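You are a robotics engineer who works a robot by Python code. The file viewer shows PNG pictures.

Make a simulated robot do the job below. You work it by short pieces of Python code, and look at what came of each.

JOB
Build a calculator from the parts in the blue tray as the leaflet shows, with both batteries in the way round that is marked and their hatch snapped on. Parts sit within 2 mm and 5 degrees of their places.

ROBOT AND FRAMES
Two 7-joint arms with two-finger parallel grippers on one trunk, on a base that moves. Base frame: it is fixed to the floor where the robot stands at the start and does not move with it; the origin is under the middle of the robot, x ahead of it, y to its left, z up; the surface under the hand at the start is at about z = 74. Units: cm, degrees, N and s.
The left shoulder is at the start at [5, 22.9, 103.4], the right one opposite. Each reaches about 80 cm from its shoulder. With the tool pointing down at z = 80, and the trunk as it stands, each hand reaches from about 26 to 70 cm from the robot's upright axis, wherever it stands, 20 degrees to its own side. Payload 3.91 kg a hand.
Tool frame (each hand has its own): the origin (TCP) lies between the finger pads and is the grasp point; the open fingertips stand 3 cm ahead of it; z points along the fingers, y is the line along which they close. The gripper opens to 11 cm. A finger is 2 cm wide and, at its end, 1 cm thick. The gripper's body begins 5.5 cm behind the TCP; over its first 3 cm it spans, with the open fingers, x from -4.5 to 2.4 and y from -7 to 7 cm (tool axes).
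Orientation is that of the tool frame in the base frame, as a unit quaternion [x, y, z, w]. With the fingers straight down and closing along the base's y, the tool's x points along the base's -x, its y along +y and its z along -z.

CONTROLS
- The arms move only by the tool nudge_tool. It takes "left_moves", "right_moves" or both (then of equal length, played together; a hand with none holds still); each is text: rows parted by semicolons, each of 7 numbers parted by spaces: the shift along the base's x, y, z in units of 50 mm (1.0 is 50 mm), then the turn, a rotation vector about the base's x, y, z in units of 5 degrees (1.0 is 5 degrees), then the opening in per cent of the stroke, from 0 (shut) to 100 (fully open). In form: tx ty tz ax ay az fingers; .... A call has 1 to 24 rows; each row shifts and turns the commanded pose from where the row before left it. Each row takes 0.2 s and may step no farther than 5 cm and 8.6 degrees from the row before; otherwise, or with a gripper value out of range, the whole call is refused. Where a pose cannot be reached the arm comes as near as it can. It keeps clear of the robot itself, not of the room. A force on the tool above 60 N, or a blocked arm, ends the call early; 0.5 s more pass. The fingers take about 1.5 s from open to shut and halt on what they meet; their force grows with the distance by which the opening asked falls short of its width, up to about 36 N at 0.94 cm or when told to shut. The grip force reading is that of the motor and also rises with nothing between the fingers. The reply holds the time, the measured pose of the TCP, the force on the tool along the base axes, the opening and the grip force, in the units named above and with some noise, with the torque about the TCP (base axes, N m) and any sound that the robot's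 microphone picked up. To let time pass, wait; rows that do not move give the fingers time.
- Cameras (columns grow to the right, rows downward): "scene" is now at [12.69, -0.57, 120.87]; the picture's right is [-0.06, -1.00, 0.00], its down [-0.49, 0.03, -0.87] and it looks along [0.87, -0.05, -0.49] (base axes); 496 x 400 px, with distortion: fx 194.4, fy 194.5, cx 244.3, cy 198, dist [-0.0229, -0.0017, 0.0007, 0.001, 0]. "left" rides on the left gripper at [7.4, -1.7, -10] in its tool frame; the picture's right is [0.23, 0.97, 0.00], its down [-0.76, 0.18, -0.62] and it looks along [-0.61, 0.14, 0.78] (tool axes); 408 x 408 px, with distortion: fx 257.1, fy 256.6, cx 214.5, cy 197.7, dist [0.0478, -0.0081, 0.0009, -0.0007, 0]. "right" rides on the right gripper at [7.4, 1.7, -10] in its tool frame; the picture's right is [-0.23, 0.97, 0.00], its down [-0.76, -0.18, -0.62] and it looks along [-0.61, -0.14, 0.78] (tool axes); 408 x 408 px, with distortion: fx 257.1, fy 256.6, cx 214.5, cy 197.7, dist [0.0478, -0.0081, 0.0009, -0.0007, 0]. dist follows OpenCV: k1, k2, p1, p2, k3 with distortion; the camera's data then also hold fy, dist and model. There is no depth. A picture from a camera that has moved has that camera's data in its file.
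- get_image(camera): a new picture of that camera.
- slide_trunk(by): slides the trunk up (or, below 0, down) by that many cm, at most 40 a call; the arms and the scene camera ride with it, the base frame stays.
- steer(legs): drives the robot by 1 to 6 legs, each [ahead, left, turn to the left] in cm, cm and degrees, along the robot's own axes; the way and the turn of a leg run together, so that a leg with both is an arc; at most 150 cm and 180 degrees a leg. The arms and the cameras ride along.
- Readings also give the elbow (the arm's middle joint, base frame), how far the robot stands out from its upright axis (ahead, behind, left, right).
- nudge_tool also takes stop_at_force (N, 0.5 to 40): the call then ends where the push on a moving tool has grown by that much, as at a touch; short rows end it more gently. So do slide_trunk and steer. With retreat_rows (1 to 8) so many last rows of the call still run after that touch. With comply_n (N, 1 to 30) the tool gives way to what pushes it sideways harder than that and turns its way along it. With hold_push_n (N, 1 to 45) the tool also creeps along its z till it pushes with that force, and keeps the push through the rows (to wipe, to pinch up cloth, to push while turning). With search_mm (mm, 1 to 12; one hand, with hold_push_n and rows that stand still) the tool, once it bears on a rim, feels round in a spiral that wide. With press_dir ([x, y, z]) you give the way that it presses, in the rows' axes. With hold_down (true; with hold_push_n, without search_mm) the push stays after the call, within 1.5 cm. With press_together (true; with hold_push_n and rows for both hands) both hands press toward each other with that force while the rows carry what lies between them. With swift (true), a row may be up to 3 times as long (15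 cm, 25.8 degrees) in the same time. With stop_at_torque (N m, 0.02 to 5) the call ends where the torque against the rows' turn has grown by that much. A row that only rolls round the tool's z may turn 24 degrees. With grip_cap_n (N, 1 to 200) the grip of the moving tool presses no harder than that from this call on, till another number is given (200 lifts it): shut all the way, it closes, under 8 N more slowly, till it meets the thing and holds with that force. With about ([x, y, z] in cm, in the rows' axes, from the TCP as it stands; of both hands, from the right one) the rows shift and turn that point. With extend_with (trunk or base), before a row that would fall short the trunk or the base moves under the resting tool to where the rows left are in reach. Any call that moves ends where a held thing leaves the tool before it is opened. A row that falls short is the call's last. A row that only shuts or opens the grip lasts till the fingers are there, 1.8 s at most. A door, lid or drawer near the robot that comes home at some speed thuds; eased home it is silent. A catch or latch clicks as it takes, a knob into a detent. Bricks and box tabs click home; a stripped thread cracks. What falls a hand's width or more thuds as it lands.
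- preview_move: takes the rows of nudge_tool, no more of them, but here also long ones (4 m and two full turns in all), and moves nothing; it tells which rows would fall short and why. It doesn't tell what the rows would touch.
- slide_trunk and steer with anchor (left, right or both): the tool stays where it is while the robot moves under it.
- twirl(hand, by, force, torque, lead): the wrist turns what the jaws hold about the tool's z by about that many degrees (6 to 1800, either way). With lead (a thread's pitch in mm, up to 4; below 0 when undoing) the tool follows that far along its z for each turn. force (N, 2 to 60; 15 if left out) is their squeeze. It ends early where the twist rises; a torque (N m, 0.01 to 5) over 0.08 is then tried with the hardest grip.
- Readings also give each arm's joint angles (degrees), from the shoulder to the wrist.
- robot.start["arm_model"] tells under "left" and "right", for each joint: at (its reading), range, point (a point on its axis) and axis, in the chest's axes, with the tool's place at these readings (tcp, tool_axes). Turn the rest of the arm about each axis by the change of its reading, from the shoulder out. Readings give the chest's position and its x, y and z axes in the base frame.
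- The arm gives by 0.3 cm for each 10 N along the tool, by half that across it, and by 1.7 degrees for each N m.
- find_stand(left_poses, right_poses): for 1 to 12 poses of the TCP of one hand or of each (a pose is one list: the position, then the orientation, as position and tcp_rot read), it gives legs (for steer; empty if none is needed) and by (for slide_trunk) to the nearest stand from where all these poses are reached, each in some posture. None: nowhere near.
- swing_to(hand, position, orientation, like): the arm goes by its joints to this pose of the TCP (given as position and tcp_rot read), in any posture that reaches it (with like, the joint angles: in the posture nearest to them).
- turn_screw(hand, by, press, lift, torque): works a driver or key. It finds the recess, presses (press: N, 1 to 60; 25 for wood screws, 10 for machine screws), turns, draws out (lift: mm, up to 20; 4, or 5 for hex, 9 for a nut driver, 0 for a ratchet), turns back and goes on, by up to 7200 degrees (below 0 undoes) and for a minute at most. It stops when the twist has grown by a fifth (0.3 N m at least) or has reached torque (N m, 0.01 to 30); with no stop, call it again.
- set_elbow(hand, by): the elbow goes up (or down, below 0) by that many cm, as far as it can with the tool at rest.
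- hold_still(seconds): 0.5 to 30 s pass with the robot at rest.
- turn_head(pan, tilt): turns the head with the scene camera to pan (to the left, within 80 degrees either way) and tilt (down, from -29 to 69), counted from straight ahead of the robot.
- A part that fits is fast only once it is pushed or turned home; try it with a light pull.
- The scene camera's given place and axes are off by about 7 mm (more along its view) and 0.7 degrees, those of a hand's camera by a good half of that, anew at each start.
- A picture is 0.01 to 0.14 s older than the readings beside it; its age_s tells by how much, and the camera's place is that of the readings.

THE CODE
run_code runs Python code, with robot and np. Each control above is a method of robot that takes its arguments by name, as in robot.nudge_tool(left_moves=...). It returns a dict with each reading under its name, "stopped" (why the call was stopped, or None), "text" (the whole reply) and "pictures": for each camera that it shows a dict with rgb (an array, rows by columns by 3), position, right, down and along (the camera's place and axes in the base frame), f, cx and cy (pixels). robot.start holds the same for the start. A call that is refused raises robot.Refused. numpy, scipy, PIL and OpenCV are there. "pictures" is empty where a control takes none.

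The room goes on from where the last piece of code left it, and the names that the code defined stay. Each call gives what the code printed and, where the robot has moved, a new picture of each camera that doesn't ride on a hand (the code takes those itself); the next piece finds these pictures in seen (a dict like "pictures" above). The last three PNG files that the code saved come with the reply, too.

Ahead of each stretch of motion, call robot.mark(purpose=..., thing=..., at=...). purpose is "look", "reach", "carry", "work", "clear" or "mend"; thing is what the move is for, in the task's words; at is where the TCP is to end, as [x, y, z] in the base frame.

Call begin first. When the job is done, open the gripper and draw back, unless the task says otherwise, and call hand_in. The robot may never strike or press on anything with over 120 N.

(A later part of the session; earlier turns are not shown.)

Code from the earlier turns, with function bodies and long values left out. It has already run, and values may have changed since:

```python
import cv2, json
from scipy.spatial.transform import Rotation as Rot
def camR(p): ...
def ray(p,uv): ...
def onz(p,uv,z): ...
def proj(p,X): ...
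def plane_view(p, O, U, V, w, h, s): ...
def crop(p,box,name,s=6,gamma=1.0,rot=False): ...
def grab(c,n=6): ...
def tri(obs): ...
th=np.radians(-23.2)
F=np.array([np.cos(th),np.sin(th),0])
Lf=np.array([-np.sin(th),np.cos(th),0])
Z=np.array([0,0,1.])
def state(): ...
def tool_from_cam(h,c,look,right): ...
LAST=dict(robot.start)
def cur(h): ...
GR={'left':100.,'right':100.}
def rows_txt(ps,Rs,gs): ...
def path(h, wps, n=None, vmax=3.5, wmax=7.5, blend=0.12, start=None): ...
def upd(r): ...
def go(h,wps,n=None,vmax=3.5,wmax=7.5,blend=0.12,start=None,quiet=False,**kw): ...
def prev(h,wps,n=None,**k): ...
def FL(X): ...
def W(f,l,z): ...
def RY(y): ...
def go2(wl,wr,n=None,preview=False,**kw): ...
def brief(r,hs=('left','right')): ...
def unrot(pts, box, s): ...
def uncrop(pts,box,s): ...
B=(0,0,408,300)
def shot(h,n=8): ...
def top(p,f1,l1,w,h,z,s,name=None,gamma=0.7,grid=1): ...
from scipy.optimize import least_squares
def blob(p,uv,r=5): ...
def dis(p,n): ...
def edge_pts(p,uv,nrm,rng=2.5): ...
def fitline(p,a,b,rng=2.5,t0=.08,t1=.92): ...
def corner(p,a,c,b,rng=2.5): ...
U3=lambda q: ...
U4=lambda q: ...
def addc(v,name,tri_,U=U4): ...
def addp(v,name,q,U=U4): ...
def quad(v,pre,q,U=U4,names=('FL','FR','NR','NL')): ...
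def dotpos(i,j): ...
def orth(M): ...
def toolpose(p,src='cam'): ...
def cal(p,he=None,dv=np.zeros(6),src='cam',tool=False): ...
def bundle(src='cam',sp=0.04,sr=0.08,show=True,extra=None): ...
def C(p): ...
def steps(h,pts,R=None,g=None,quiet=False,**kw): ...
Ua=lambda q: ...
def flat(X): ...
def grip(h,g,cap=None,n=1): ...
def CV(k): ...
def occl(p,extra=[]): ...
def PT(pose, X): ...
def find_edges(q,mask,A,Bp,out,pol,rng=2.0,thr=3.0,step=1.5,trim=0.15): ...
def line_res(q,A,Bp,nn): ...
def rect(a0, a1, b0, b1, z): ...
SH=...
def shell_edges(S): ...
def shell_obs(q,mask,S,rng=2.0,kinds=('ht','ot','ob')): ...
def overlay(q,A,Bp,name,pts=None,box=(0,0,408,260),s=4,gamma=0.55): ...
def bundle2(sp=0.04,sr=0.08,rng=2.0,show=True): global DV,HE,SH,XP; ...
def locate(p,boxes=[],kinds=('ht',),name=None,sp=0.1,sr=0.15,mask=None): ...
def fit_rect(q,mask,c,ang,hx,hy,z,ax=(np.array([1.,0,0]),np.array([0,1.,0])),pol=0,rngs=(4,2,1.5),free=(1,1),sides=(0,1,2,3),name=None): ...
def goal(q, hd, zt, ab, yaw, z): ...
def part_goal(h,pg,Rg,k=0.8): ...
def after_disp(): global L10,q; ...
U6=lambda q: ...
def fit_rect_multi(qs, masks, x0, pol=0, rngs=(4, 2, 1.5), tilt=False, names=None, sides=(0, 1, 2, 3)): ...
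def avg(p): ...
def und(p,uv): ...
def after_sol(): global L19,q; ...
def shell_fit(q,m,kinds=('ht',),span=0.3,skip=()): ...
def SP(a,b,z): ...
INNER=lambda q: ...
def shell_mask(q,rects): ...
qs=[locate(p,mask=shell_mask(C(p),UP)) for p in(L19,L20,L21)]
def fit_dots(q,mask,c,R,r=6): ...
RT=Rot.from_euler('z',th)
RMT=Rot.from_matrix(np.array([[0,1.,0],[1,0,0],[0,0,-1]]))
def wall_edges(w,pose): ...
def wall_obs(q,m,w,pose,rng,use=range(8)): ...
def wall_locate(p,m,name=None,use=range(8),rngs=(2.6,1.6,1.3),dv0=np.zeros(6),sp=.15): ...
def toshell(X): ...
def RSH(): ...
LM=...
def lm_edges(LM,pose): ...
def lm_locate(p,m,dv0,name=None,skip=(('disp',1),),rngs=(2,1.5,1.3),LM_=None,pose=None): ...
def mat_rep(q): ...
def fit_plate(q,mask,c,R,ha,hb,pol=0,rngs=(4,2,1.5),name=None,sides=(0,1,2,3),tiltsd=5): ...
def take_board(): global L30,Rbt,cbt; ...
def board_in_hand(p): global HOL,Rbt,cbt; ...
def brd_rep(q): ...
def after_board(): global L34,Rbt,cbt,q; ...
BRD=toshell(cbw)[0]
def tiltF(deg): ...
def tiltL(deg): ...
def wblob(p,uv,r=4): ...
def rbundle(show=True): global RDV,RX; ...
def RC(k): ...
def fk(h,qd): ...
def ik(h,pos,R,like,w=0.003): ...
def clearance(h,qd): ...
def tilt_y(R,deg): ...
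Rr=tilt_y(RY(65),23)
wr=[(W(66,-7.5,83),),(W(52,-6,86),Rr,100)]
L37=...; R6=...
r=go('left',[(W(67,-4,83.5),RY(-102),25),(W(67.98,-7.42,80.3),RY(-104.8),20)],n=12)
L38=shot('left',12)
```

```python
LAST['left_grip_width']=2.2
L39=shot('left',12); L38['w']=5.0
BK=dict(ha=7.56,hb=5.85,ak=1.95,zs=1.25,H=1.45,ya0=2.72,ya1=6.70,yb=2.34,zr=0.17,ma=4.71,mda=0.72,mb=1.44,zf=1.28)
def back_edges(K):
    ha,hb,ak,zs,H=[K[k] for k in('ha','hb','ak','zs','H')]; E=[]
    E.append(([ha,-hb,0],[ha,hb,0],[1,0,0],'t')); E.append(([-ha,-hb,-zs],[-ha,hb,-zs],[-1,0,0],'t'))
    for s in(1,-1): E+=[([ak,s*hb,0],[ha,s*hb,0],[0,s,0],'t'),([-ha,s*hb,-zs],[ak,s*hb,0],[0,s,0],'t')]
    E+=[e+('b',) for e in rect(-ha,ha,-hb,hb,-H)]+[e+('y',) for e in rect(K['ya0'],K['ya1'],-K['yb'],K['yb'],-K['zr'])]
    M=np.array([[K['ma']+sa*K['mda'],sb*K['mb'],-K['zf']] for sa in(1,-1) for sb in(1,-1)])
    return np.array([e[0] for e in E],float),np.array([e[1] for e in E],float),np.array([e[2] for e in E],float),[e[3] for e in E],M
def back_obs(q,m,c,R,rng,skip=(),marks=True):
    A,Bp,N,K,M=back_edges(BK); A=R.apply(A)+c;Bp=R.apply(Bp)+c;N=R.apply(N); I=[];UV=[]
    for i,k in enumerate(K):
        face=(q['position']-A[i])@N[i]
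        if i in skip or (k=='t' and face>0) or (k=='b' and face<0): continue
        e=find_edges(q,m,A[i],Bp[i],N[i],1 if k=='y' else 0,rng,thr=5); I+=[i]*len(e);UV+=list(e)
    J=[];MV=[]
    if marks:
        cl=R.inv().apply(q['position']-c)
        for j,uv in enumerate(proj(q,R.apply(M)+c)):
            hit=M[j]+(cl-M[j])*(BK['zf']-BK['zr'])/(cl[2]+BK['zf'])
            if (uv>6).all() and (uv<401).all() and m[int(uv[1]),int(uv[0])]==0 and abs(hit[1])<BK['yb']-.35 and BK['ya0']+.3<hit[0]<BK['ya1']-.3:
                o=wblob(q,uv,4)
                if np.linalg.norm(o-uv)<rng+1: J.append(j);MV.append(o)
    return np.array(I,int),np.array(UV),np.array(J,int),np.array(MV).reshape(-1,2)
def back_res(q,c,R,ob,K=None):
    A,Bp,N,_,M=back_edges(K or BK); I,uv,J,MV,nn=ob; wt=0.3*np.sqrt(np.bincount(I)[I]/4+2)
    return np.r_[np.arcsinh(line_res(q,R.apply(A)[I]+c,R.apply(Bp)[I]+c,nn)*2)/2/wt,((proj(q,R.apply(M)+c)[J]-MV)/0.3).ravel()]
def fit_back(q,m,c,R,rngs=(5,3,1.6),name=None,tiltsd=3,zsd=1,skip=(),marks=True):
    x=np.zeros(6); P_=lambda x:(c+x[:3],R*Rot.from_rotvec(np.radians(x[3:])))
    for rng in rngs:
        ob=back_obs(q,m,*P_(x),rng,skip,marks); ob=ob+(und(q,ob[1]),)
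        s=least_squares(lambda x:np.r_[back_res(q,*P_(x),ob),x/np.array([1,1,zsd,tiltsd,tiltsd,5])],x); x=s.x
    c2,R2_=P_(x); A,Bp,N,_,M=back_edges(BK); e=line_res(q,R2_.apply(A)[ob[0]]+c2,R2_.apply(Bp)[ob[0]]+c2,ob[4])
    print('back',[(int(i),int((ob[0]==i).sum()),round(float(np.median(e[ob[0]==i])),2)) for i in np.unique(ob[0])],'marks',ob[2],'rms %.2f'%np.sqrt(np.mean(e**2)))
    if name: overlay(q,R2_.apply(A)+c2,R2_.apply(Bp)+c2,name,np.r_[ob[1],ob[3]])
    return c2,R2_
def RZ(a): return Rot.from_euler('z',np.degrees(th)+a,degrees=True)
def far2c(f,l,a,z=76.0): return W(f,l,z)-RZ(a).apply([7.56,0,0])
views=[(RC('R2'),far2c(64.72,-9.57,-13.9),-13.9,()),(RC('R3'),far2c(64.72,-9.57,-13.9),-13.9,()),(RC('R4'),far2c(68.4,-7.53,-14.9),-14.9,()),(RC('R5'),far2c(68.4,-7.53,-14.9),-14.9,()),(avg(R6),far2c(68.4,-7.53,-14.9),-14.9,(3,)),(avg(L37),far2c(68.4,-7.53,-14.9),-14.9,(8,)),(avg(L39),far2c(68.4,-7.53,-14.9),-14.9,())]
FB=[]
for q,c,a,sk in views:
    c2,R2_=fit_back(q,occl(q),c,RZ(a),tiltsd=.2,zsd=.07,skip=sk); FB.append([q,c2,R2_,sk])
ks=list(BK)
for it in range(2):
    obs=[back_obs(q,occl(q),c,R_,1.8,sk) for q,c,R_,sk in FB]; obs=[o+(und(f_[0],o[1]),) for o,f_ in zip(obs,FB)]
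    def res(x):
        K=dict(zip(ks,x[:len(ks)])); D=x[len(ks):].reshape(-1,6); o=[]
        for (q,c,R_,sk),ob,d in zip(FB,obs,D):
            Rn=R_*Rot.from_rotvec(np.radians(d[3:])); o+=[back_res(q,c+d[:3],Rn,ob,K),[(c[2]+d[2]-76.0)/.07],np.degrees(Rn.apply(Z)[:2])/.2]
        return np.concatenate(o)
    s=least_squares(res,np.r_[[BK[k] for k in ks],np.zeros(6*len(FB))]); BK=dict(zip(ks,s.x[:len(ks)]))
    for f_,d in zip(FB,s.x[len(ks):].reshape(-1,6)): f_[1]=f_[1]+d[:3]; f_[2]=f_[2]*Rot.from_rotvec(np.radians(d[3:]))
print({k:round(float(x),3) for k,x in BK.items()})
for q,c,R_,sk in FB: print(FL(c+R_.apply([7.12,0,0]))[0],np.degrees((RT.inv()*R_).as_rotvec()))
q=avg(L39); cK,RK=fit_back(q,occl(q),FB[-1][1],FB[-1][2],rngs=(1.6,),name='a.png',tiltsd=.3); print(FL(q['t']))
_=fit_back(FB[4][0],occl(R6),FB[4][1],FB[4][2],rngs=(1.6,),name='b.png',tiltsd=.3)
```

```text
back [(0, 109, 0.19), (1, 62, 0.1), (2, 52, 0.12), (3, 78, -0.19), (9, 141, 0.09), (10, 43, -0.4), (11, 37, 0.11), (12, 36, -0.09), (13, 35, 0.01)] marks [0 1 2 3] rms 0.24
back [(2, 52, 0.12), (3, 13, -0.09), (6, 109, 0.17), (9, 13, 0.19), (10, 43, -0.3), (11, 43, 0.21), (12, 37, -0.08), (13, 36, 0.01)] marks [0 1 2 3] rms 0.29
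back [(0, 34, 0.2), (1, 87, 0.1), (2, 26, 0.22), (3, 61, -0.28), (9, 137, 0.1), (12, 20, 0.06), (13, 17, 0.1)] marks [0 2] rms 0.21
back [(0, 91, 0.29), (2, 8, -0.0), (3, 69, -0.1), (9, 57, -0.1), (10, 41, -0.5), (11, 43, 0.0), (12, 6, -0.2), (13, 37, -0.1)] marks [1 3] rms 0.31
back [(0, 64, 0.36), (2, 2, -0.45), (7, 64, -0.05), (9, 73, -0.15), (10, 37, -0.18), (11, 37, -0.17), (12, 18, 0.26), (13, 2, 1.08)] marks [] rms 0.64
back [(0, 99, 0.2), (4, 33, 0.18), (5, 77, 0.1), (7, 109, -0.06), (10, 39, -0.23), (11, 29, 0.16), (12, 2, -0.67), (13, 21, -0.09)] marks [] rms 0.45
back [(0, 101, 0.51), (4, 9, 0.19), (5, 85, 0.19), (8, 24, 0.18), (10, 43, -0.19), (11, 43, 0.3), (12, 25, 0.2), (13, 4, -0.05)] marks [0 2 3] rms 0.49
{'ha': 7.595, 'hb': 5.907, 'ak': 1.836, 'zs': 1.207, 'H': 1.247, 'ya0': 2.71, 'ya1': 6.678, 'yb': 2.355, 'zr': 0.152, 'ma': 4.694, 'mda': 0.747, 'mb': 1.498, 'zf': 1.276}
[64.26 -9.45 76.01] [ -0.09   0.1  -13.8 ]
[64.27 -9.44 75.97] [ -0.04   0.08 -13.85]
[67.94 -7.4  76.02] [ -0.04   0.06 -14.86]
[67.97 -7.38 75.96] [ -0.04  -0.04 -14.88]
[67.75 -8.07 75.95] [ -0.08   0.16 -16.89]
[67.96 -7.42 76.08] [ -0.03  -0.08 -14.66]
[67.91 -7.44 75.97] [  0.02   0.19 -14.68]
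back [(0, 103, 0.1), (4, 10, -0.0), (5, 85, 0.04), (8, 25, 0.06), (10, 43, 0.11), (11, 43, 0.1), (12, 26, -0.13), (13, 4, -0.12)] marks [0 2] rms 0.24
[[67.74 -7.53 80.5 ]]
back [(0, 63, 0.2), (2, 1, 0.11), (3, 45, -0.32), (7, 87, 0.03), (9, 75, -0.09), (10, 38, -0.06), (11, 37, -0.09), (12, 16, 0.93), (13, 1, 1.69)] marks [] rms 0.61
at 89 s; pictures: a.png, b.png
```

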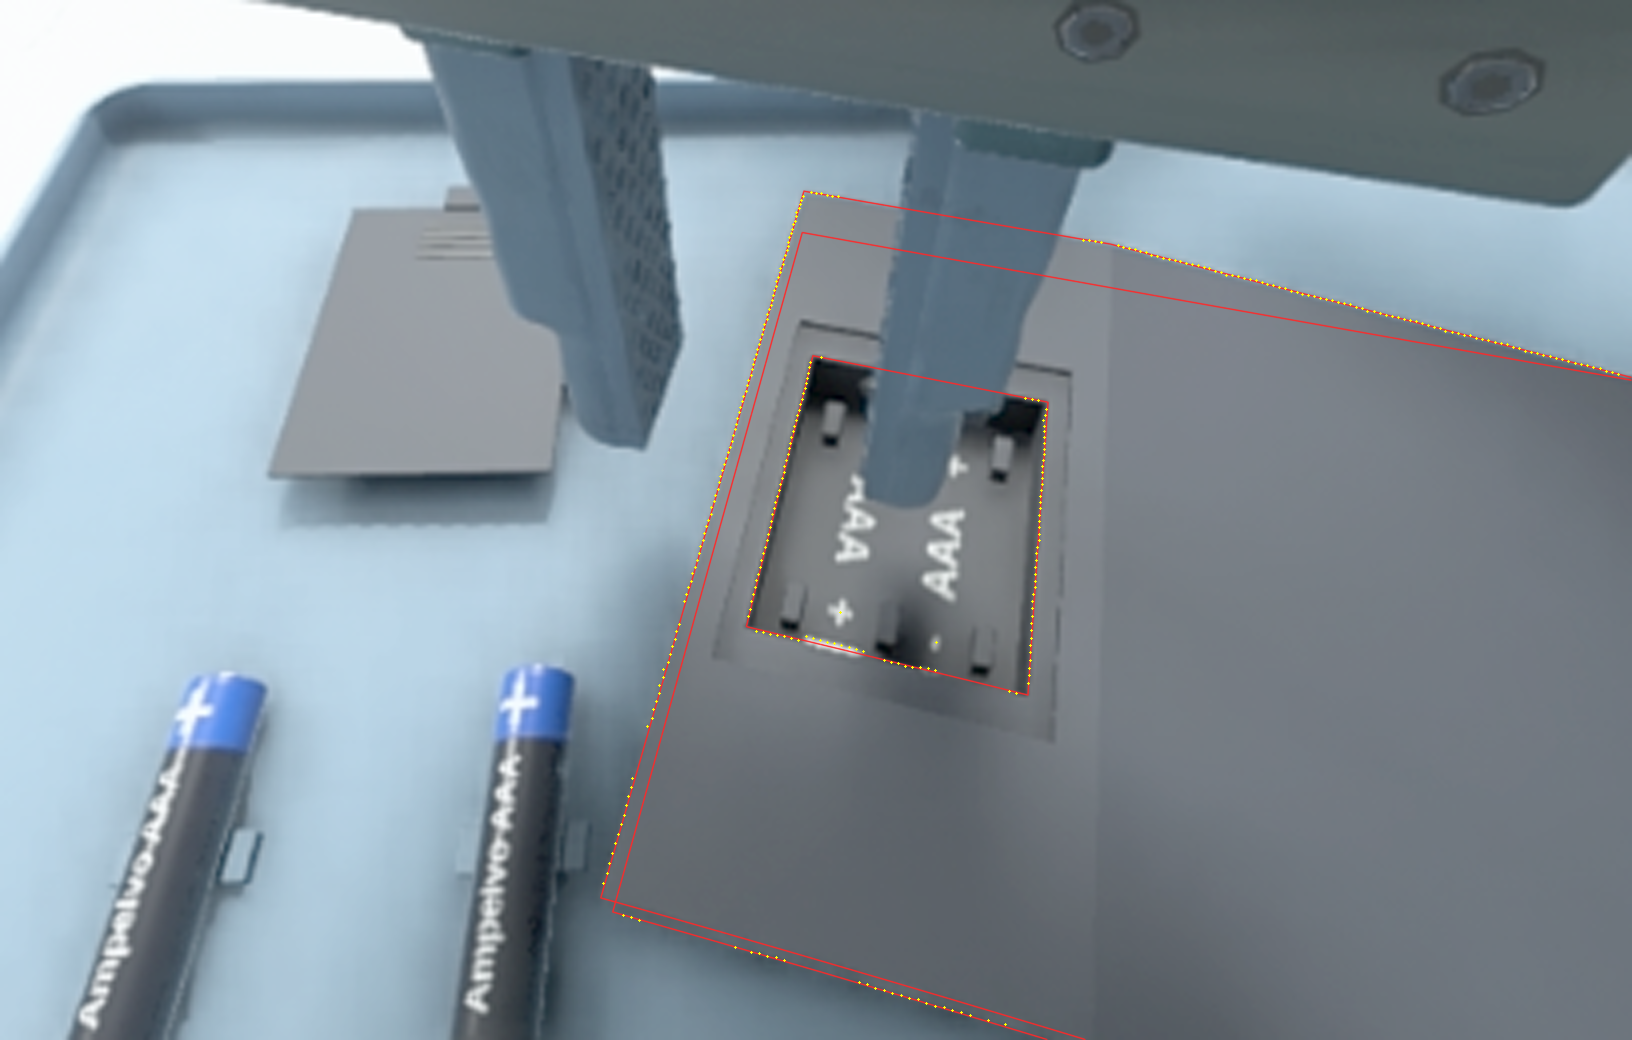

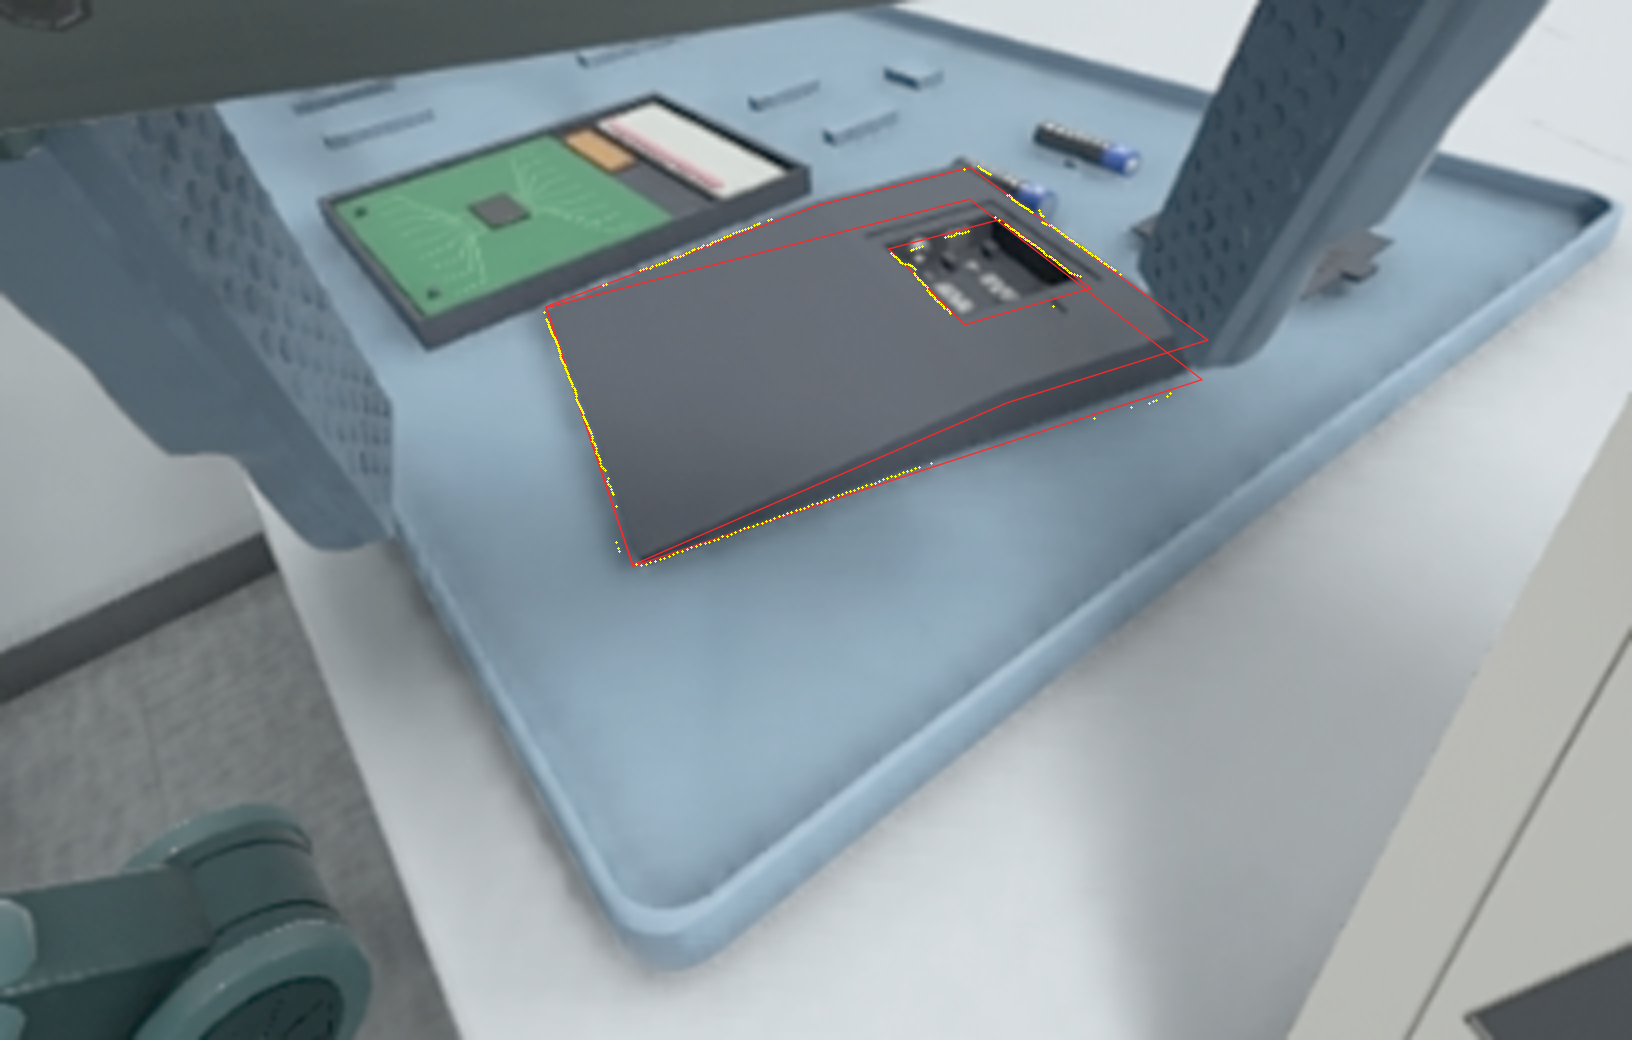

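```python
g=cK+RK.apply([7.137,0,0]); d=g-q['t']; d[2]=(cK[2]-1.08+3.12)-q['t'][2]; print(FL(d))
p0=cur('left')[0]
GR['left']=20
r=steps('left',[p0+d*[.5,.5,.15],p0+d*[1,1,.4],p0+d*[1,1,.62],p0+d*[1,1,.8],p0+d*[1,1,.92],p0+d*[1,1,.97],p0+d],g=18,grip_cap_n=200,stop_at_force=5)
L40=shot('left'); qt=cal(L40,tool=True); qq=avg(L40)
ckt,Rkt=fit_back(qt,occl(L40),qq['Rt'].T@(cK-qq['t']),Rot.from_matrix(qq['Rt']).inv()*RK,rngs=(4,2.5,1.6),tiltsd=.4,name='a.png'); print(ckt+Rkt.apply([7.137,0,0]),np.degrees((Rkt*RMT.inv()).as_rotvec()))
```

```text
[[ 0.19  0.08 -2.46]]
left FLz [67.97 -7.47 78.01] yaw -104.75 z [0.001, 0.004, -1.0] F [ 1.   0.5 -1.1] T [ 0.01 -0.03  0.  ] w 1.96 gf 0.0 q [80.1, -0.4, -88.1, 70.7, 79.8, -88.7, -34.3]
t 90.5 chest [18.59, -9.11, 103.21] stopped None ["left joints allow a turn about the tool's z of: [130.0, -210.0]"]
back [(0, 102, 0.2), (5, 31, -0.01), (8, 21, 0.11), (10, 31, 0.1), (11, 43, 0.11), (12, 27, -0.2), (13, 7, -0.01)] marks [0 2] rms 0.24
[ 0.01 -0.01  2.04] [ 0.23 -0.05  0.  ]
at 90 s; pictures: scene, a.png
```

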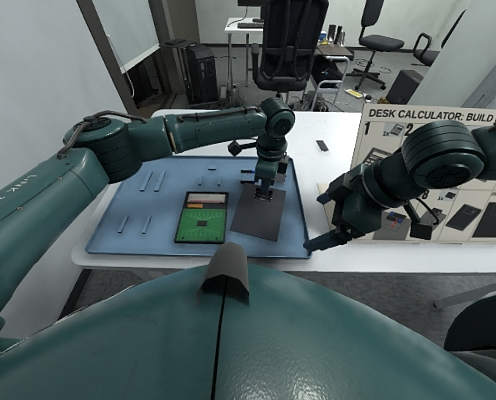

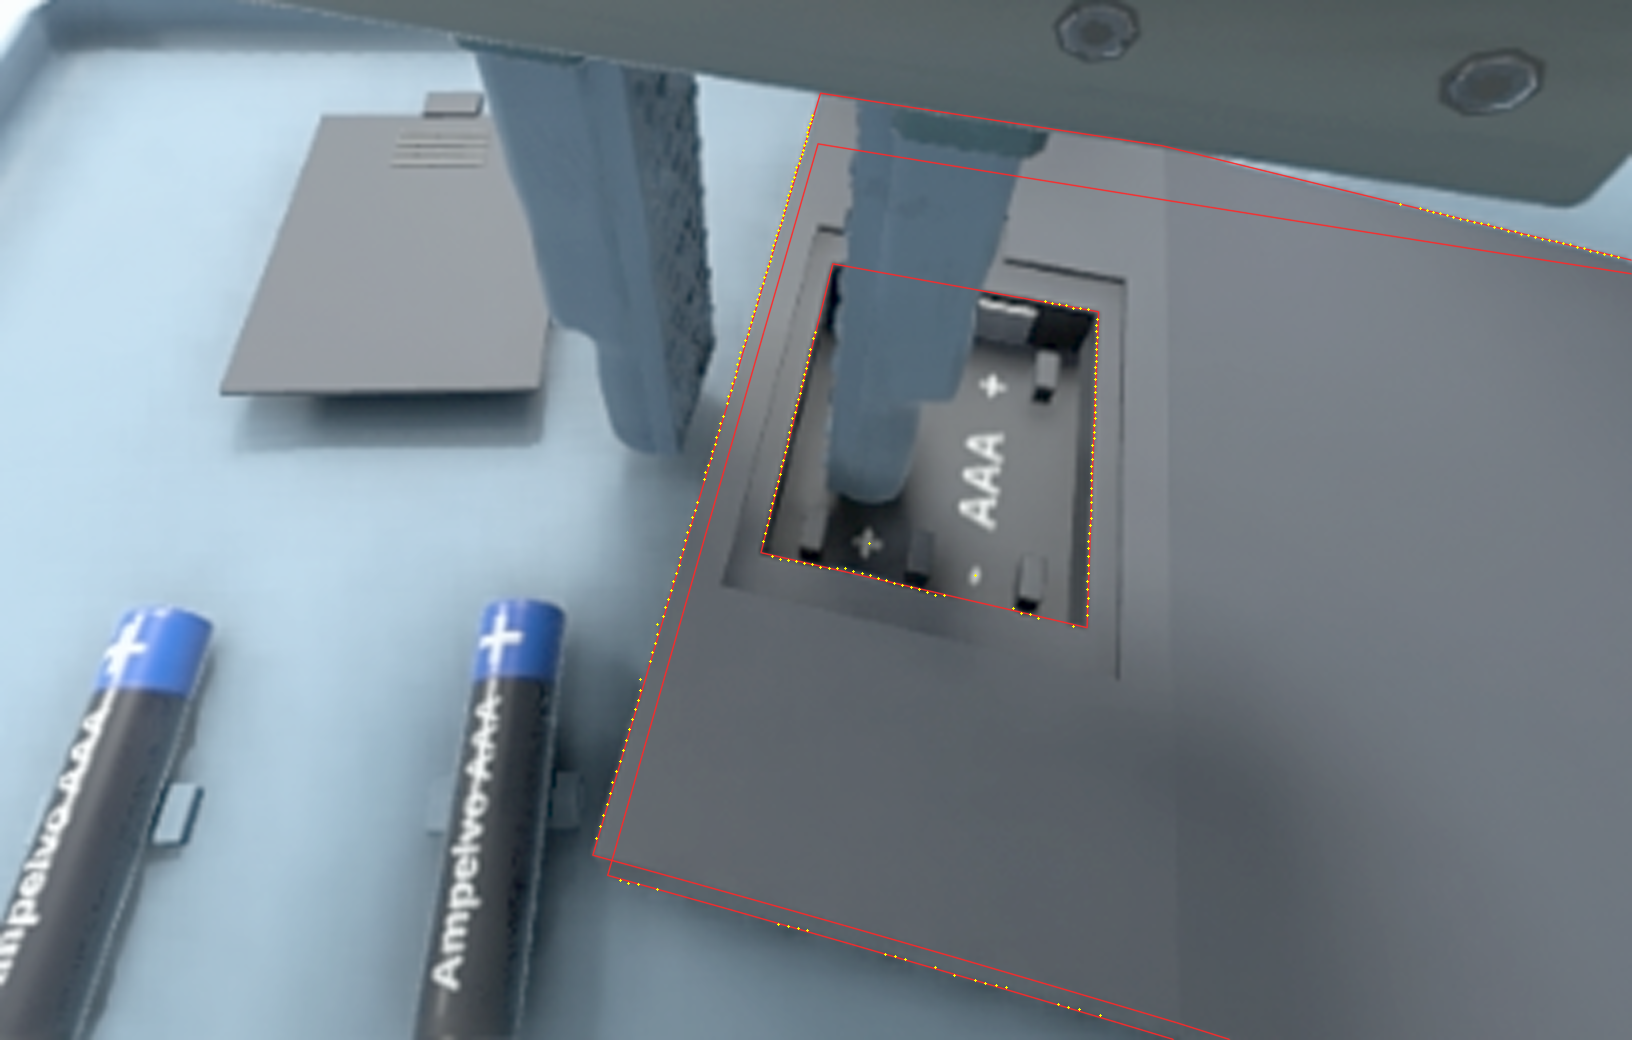

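```python
r=grip('left',0)
robot.mark(purpose='carry',thing='back cover',at=SP(7.137,0,78.8).tolist())
p0=cur('left')[0]
if 0.55<r['left_grip_width']<1.1:
    r=go('left',[(p0+Z*1.5,),(p0+Z*4,)],n=5)
    L41=shot('left'); R7=shot('right')
    ckt,Rkt=fit_back(cal(L41,tool=True),occl(L41),ckt,Rkt,rngs=(6,4,2.5,1.6),tiltsd=3,name='a.png'); print(ckt+Rkt.apply([7.137,0,0]),np.degrees((Rkt*RMT.inv()).as_rotvec()))
    crop(R7,(70,100,350,270),'b.png',5,0.6,rot=True)
```

```text
left FLz [67.97 -7.46 78.  ] yaw -104.75 z [0.001, 0.004, -1.0] F [ 0.3 -0.1  0.5] T [0.02 0.01 0.  ] w 0.79 gf 36.0 q [80.1, -0.4, -88.1, 70.7, 79.8, -88.7, -34.3]
t 91.0 chest [18.59, -9.11, 103.21] stopped None ['left_mean force: [-0.17, 0.38, 0.3]', 'right_mean force: [0.04, 0.2, -0.06]', "left joints allow a turn about the tool's z of: [130.0, -210.0]"]
left FLz [68.03 -7.41 81.89] yaw -104.70 z [0.001, 0.004, -1.0] F [-0.4 -0.7 -1. ] T [ 0.   -0.03 -0.02] w 0.78 gf 36.1 q [84.2, 0.1, -86.5, 72.2, 83.2, -91.6, -33.5]
t 92.3 chest [18.59, -9.11, 103.19] stopped None ["left joints allow a turn about the tool's z of: [130.0, -210.0]"]
back [(0, 38, 0.02), (5, 26, 0.0), (8, 47, 0.0), (10, 6, 0.11), (11, 43, 0.1), (12, 25, -0.16), (13, 16, 0.1)] marks [0 2 3] rms 0.23
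[ 0.01 -0.01  1.98] [ 0.34  0.26 -0.02]
at 92 s; pictures: scene, a.png, b.png
```

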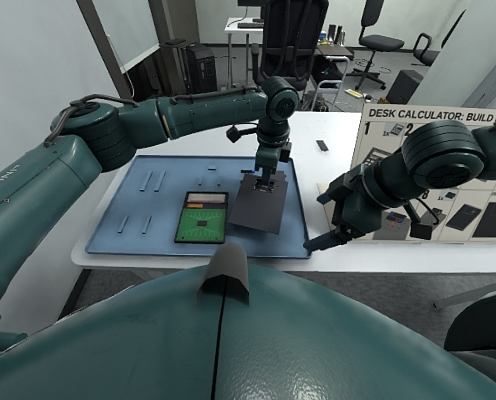

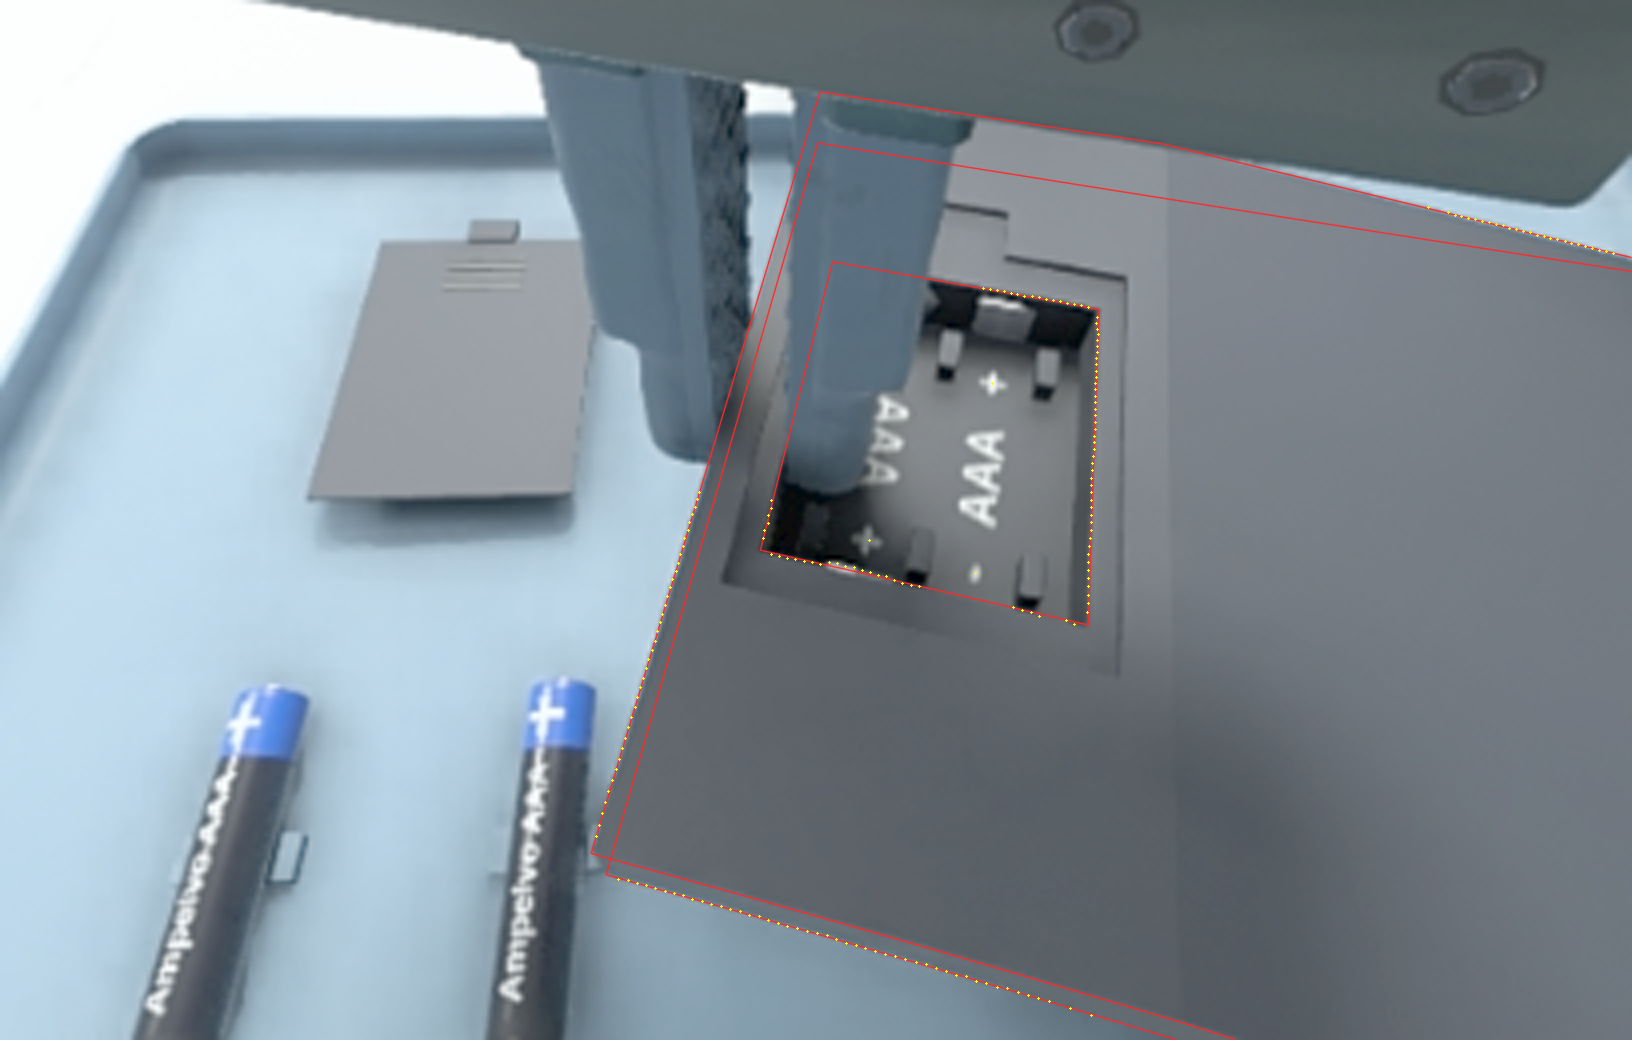

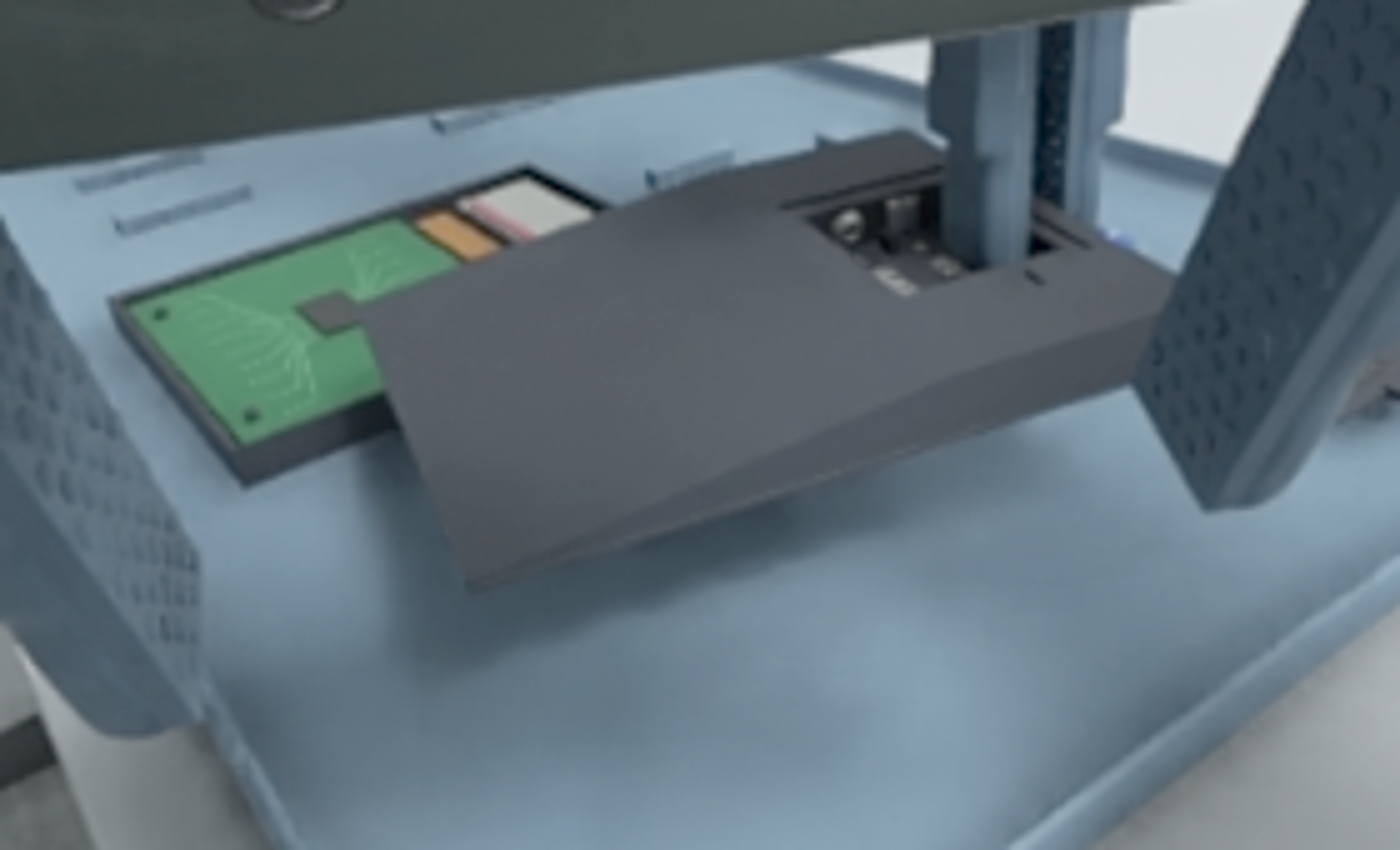

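```python
Rkt=Rot.from_rotvec(np.radians([.3,.1,-.01]))*RMT; ckt=np.array([.01,-.01,2.0])-Rkt.apply([7.137,0,0])
Rg=RSH()*Rkt.inv(); ZK=76.77
pK=SP(-0.7,-1.2,ZK+1.3)-Rg.apply(ckt); print(FL(pK))
r=go('left',[(pK+Z*1.0-Lf*3,Rg),(pK,)],n=9)
L42=shot('left',12); R8=shot('right',12)
crop(L42,B,'a.png',4,0.55,rot=True); crop(R8,(180,150,350,270),'b.png',8,0.6,rot=True)
```

```text
[[65.75  7.57 80.07]]
left FLz [65.72  7.58 79.92] yaw -90.72 z [0.006, -0.006, -1.0] F [ 0.6  0.2 -0.2] T [0.02 0.01 0.02] w 0.78 gf 35.8 q [80.4, 28.2, -86.0, 98.7, 81.4, -90.4, -21.2]
t 94.5 chest [18.75, -9.1, 103.37] stopped None ["left joints allow a turn about the tool's z of: [150.0, -200.0]"]
at 94 s; pictures: scene, a.png, b.png
```

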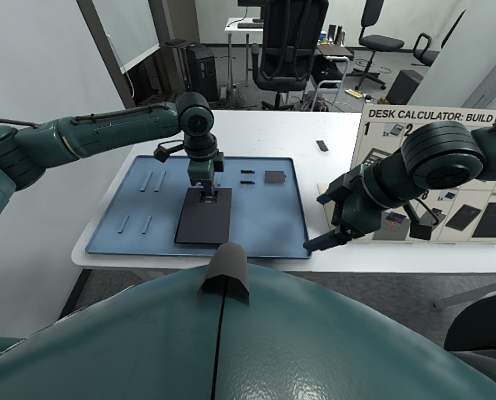

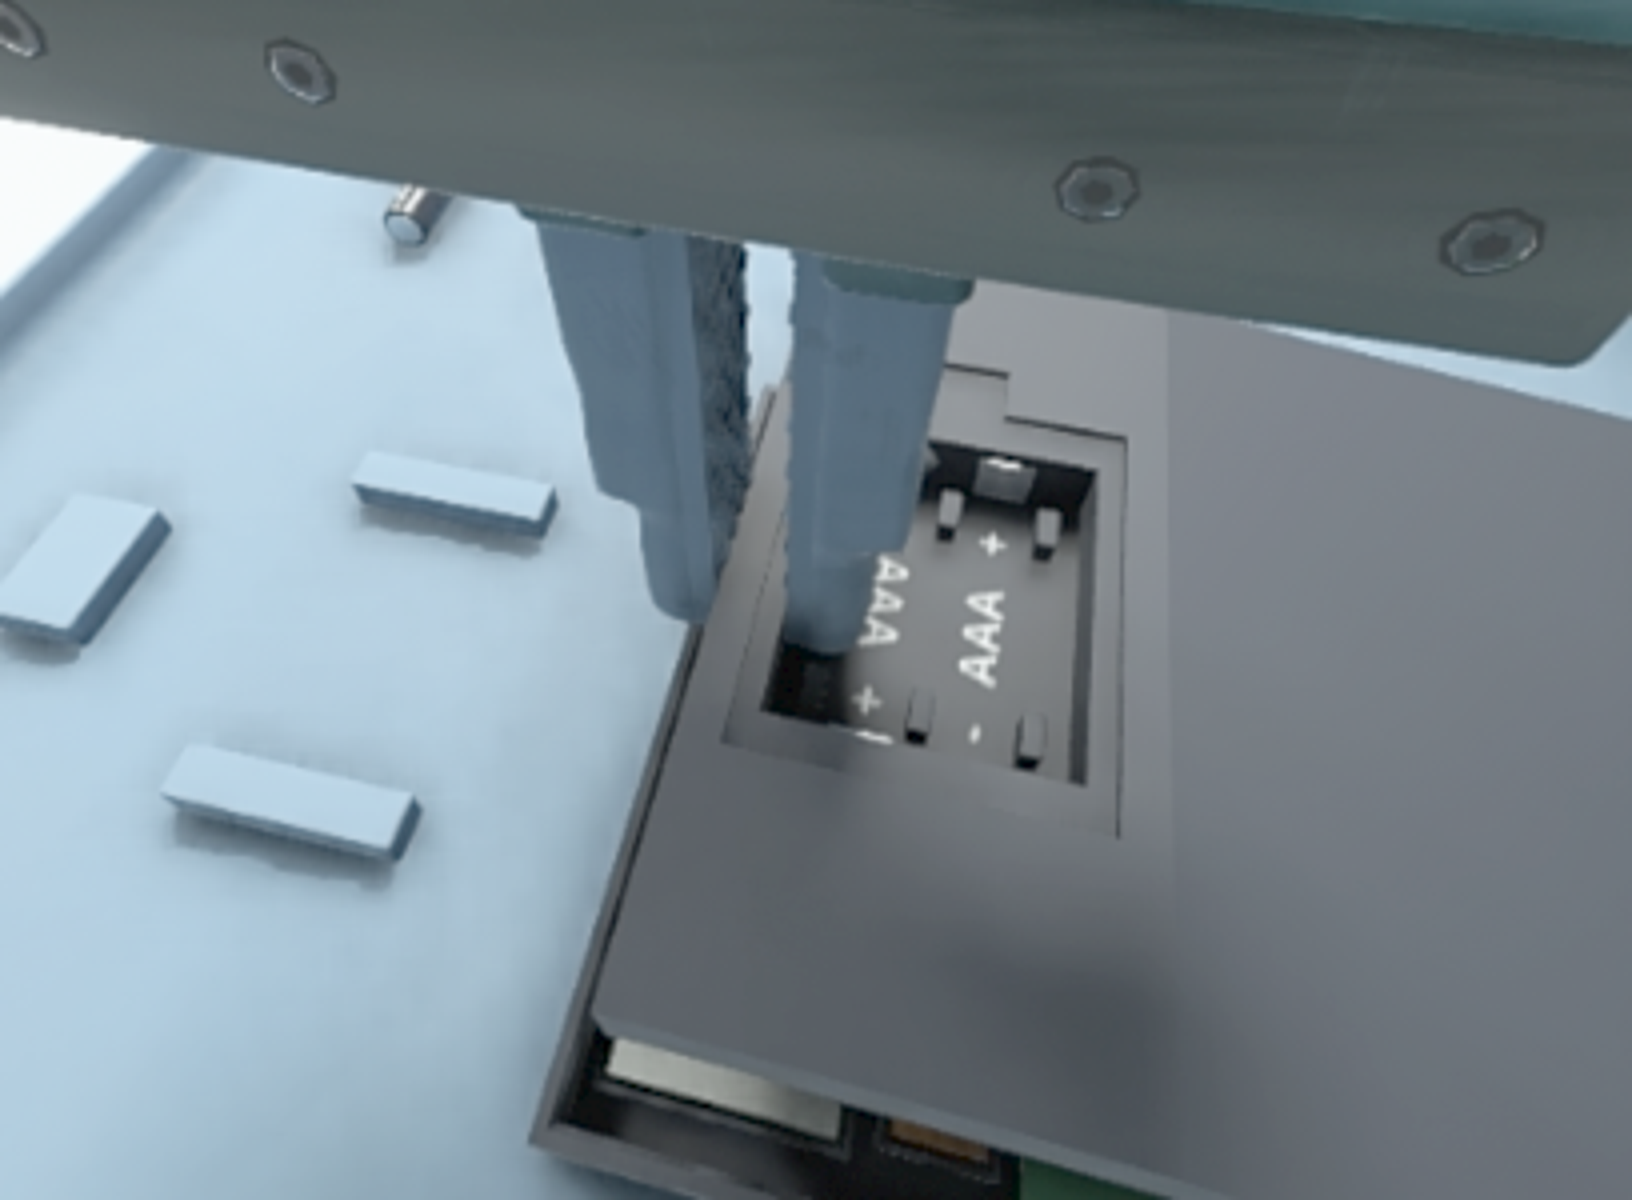

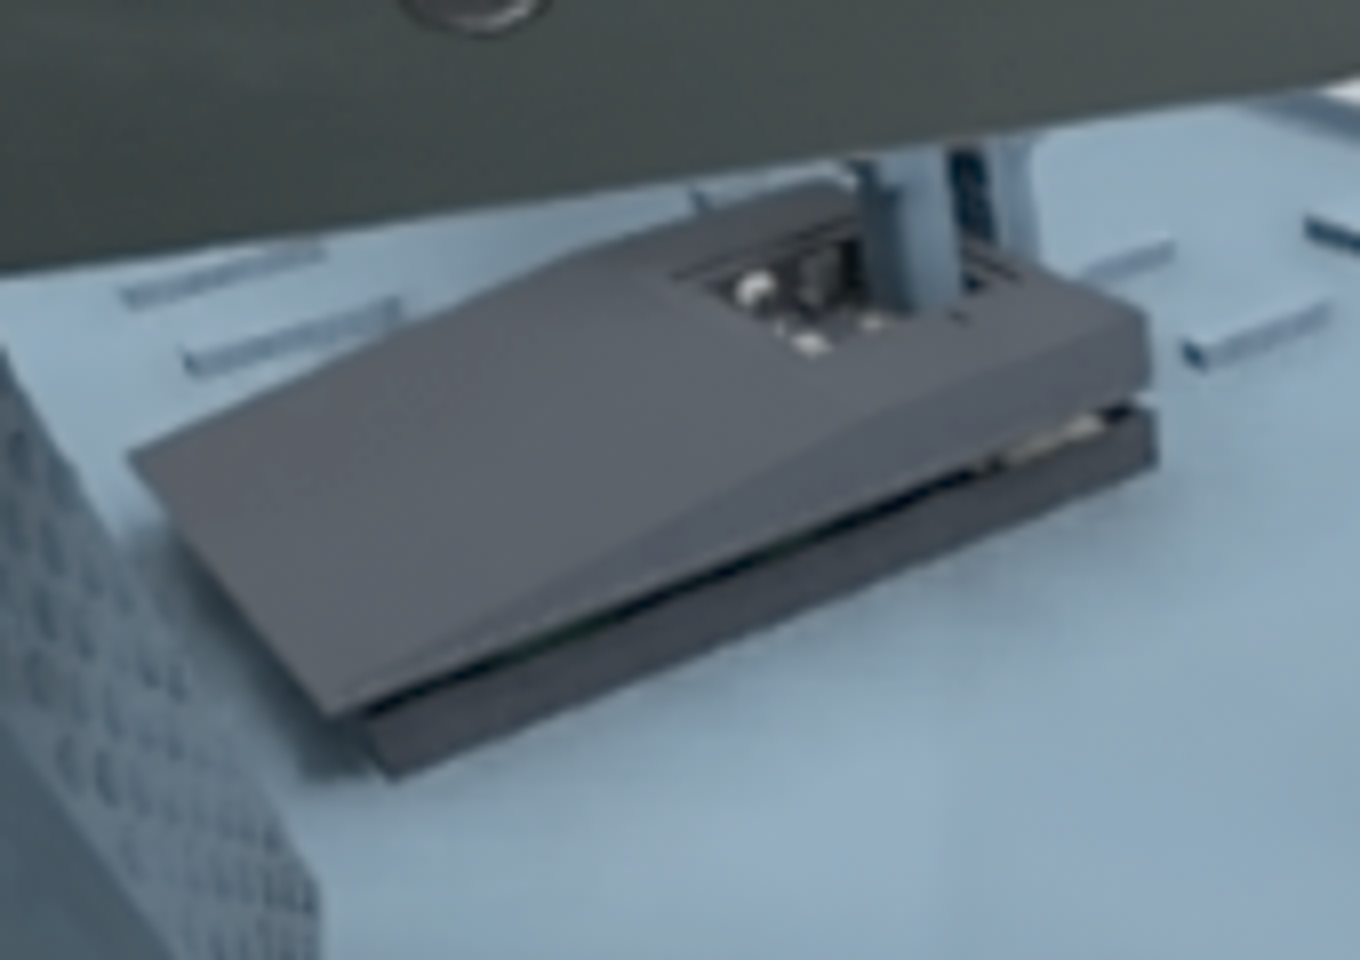

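```python
LM['wi']=(-7.32,7.32,-5.63,5.63,75.48,1); LM['cell']=(2.96-.57,2.96+.57,2.8-2.01,2.8+2.01,75.05,-1); LM['disp']=(5.58-1.42,5.58+1.42,-5.03,5.01,75.15,-1)
LMB=dict(LM,brd=(BRD[0]-4.535,BRD[0]+4.535,BRD[1]-5.52,BRD[1]+5.52,75.1,-1))
def dv0(p): return np.r_[(toolpose(p)[0]-p['tcp']-Z*.05)/2,0,0,0]
q37=lm_locate(L37,occl(L37),dv0(L37),LM_=LMB,rngs=(2.6,2,1.4),skip=(('disp',1),('brd',2),('cell',2),('disp',2)))
q34=lm_locate(L34,occl(L34),dv0(L34),LM_=LMB,rngs=(2.6,2,1.4),skip=(('disp',1),('brd',2)))
def back_mask(p):
    qt=cal(p,tool=True); A,Bp,_,_,_=back_edges(BK); X=np.concatenate([np.linspace(a,b,12) for a,b in zip(A[:10],Bp[:10])]); uv=proj(qt,Rkt.apply(X)+ckt); uv=uv[uv[:,0]>-5000]
    m=np.zeros((408,408),np.uint8); cv2.fillConvexPoly(m,cv2.convexHull(uv.round().astype(np.int32)),1); return cv2.dilate(m,np.ones((3,3),np.uint8))|occl(p)
q42=lm_locate(L42,back_mask(L42),dv0(L42),'a.png',rngs=(3,2,1.4))
def ribs(q,z=74.97):
    o=[]
    for l in(5.92,11.52):
        try: x=fit_rect(q,occl(q),(71.9,l),-.8,1.73,.37,z,ax=(F,Lf),pol=-1,rngs=(3,2,1.4),free=(1,1)); o.append(np.r_[toshell(W(x[0],x[1],z))[0,:2],x[2]-SH['ang'],x[3:]])
        except Exception as e: print('no rib')
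    return np.array(o)
for nm,q_ in(('37',q37),('19',qs[0]),('21',qs[2]),('42',q42)): print(nm,ribs(q_))
def back_rep(q):
    c=q['t']+q['Rt']@ckt; R_=Rot.from_matrix(q['Rt'])*Rkt; o=toshell(c)[0]; w=np.degrees((RSH().inv()*R_).as_rotvec()); print('back centre',o,'rot',w,'grip pt',toshell(c+R_.apply([7.137,0,0]))[0]-[7.137,0,0]); return c,R_
_=back_rep(q42)
```

```text
lm dv [-0.08  0.05  0.02] [ 0.02 -0.    0.03] [('wi', 0, 89, 0.4), ('wi', 1, 59, 0.39), ('wi', 2, 59, -0.32), ('wi', 3, 119, 0.28), ('wo', 0, 108, -0.11), ('wo', 1, 64, 0.19), ('wo', 3, 72, -1.0), ('cell', 0, 37, -0.29), ('cell', 1, 37, 0.01), ('cell', 3, 10, 0.18), ('disp', 0, 93, -0.11), ('disp', 3, 26, 0.35), ('brd', 0, 103, -0.02), ('brd', 1, 59, -0.39), ('brd', 3, 73, 0.38)]
lm dv [0.07 0.07 0.01] [ 0.03 -0.01  0.19] [('wi', 0, 9, 1.24), ('wi', 1, 78, 0.44), ('wi', 2, 98, -0.46), ('wi', 3, 74, 0.26), ('wo', 0, 32, -0.02), ('wo', 1, 26, 0.07), ('wo', 3, 111, -0.03), ('cell', 0, 37, -0.44), ('cell', 1, 37, -0.06), ('cell', 2, 10, 0.11), ('disp', 0, 38, -0.41), ('disp', 2, 11, 0.1), ('disp', 3, 1, 0.06), ('brd', 0, 81, 0.04), ('brd', 1, 103, -0.13), ('brd', 3, 84, 0.37)]
lm dv [-0.01  0.11  0.  ] [0.   0.   0.19] [('wi', 0, 3, 0.15), ('wi', 2, 17, 0.27), ('wo', 0, 60, 0.12), ('cell', 2, 10, -0.23), ('disp', 0, 2, -0.52), ('disp', 2, 26, 0.0)]
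rect [71.97, 5.888, -0.13, 1.73, 0.386] n [ 6  0 14  2] rms 0.16
rect [71.95, 11.501, -0.815, 1.778, 0.372] n [ 6  6 33 32] rms 0.15
37 [[12.67 -2.84  0.32  1.73  0.39]
 [12.61  2.77 -0.37  1.78  0.37]]
no rib
rect [72.007, 11.545, -0.814, 1.73, 0.387] n [ 0  7 32 30] rms 0.11
19 [[12.67  2.82 -0.37  1.73  0.39]]
rect [71.913, 5.956, -0.867, 1.767, 0.376] n [ 7  7 32 32] rms 0.10
no rib
21 [[12.62 -2.77 -0.42  1.77  0.38]]
rect [71.899, 5.969, -0.33, 1.778, 0.376] n [ 7  5 33 32] rms 0.11
rect [71.949, 11.539, -0.559, 1.774, 0.38] n [ 7  7 33 33] rms 0.11
42 [[12.6  -2.76  0.12  1.78  0.38]
 [12.61  2.81 -0.11  1.77  0.38]]
back centre [-0.74 -1.08 77.92] rot [-0.25 -0.02 -0.08] grip pt [-0.74 -1.09 77.92]
at 94 s; pictures: a.png
```

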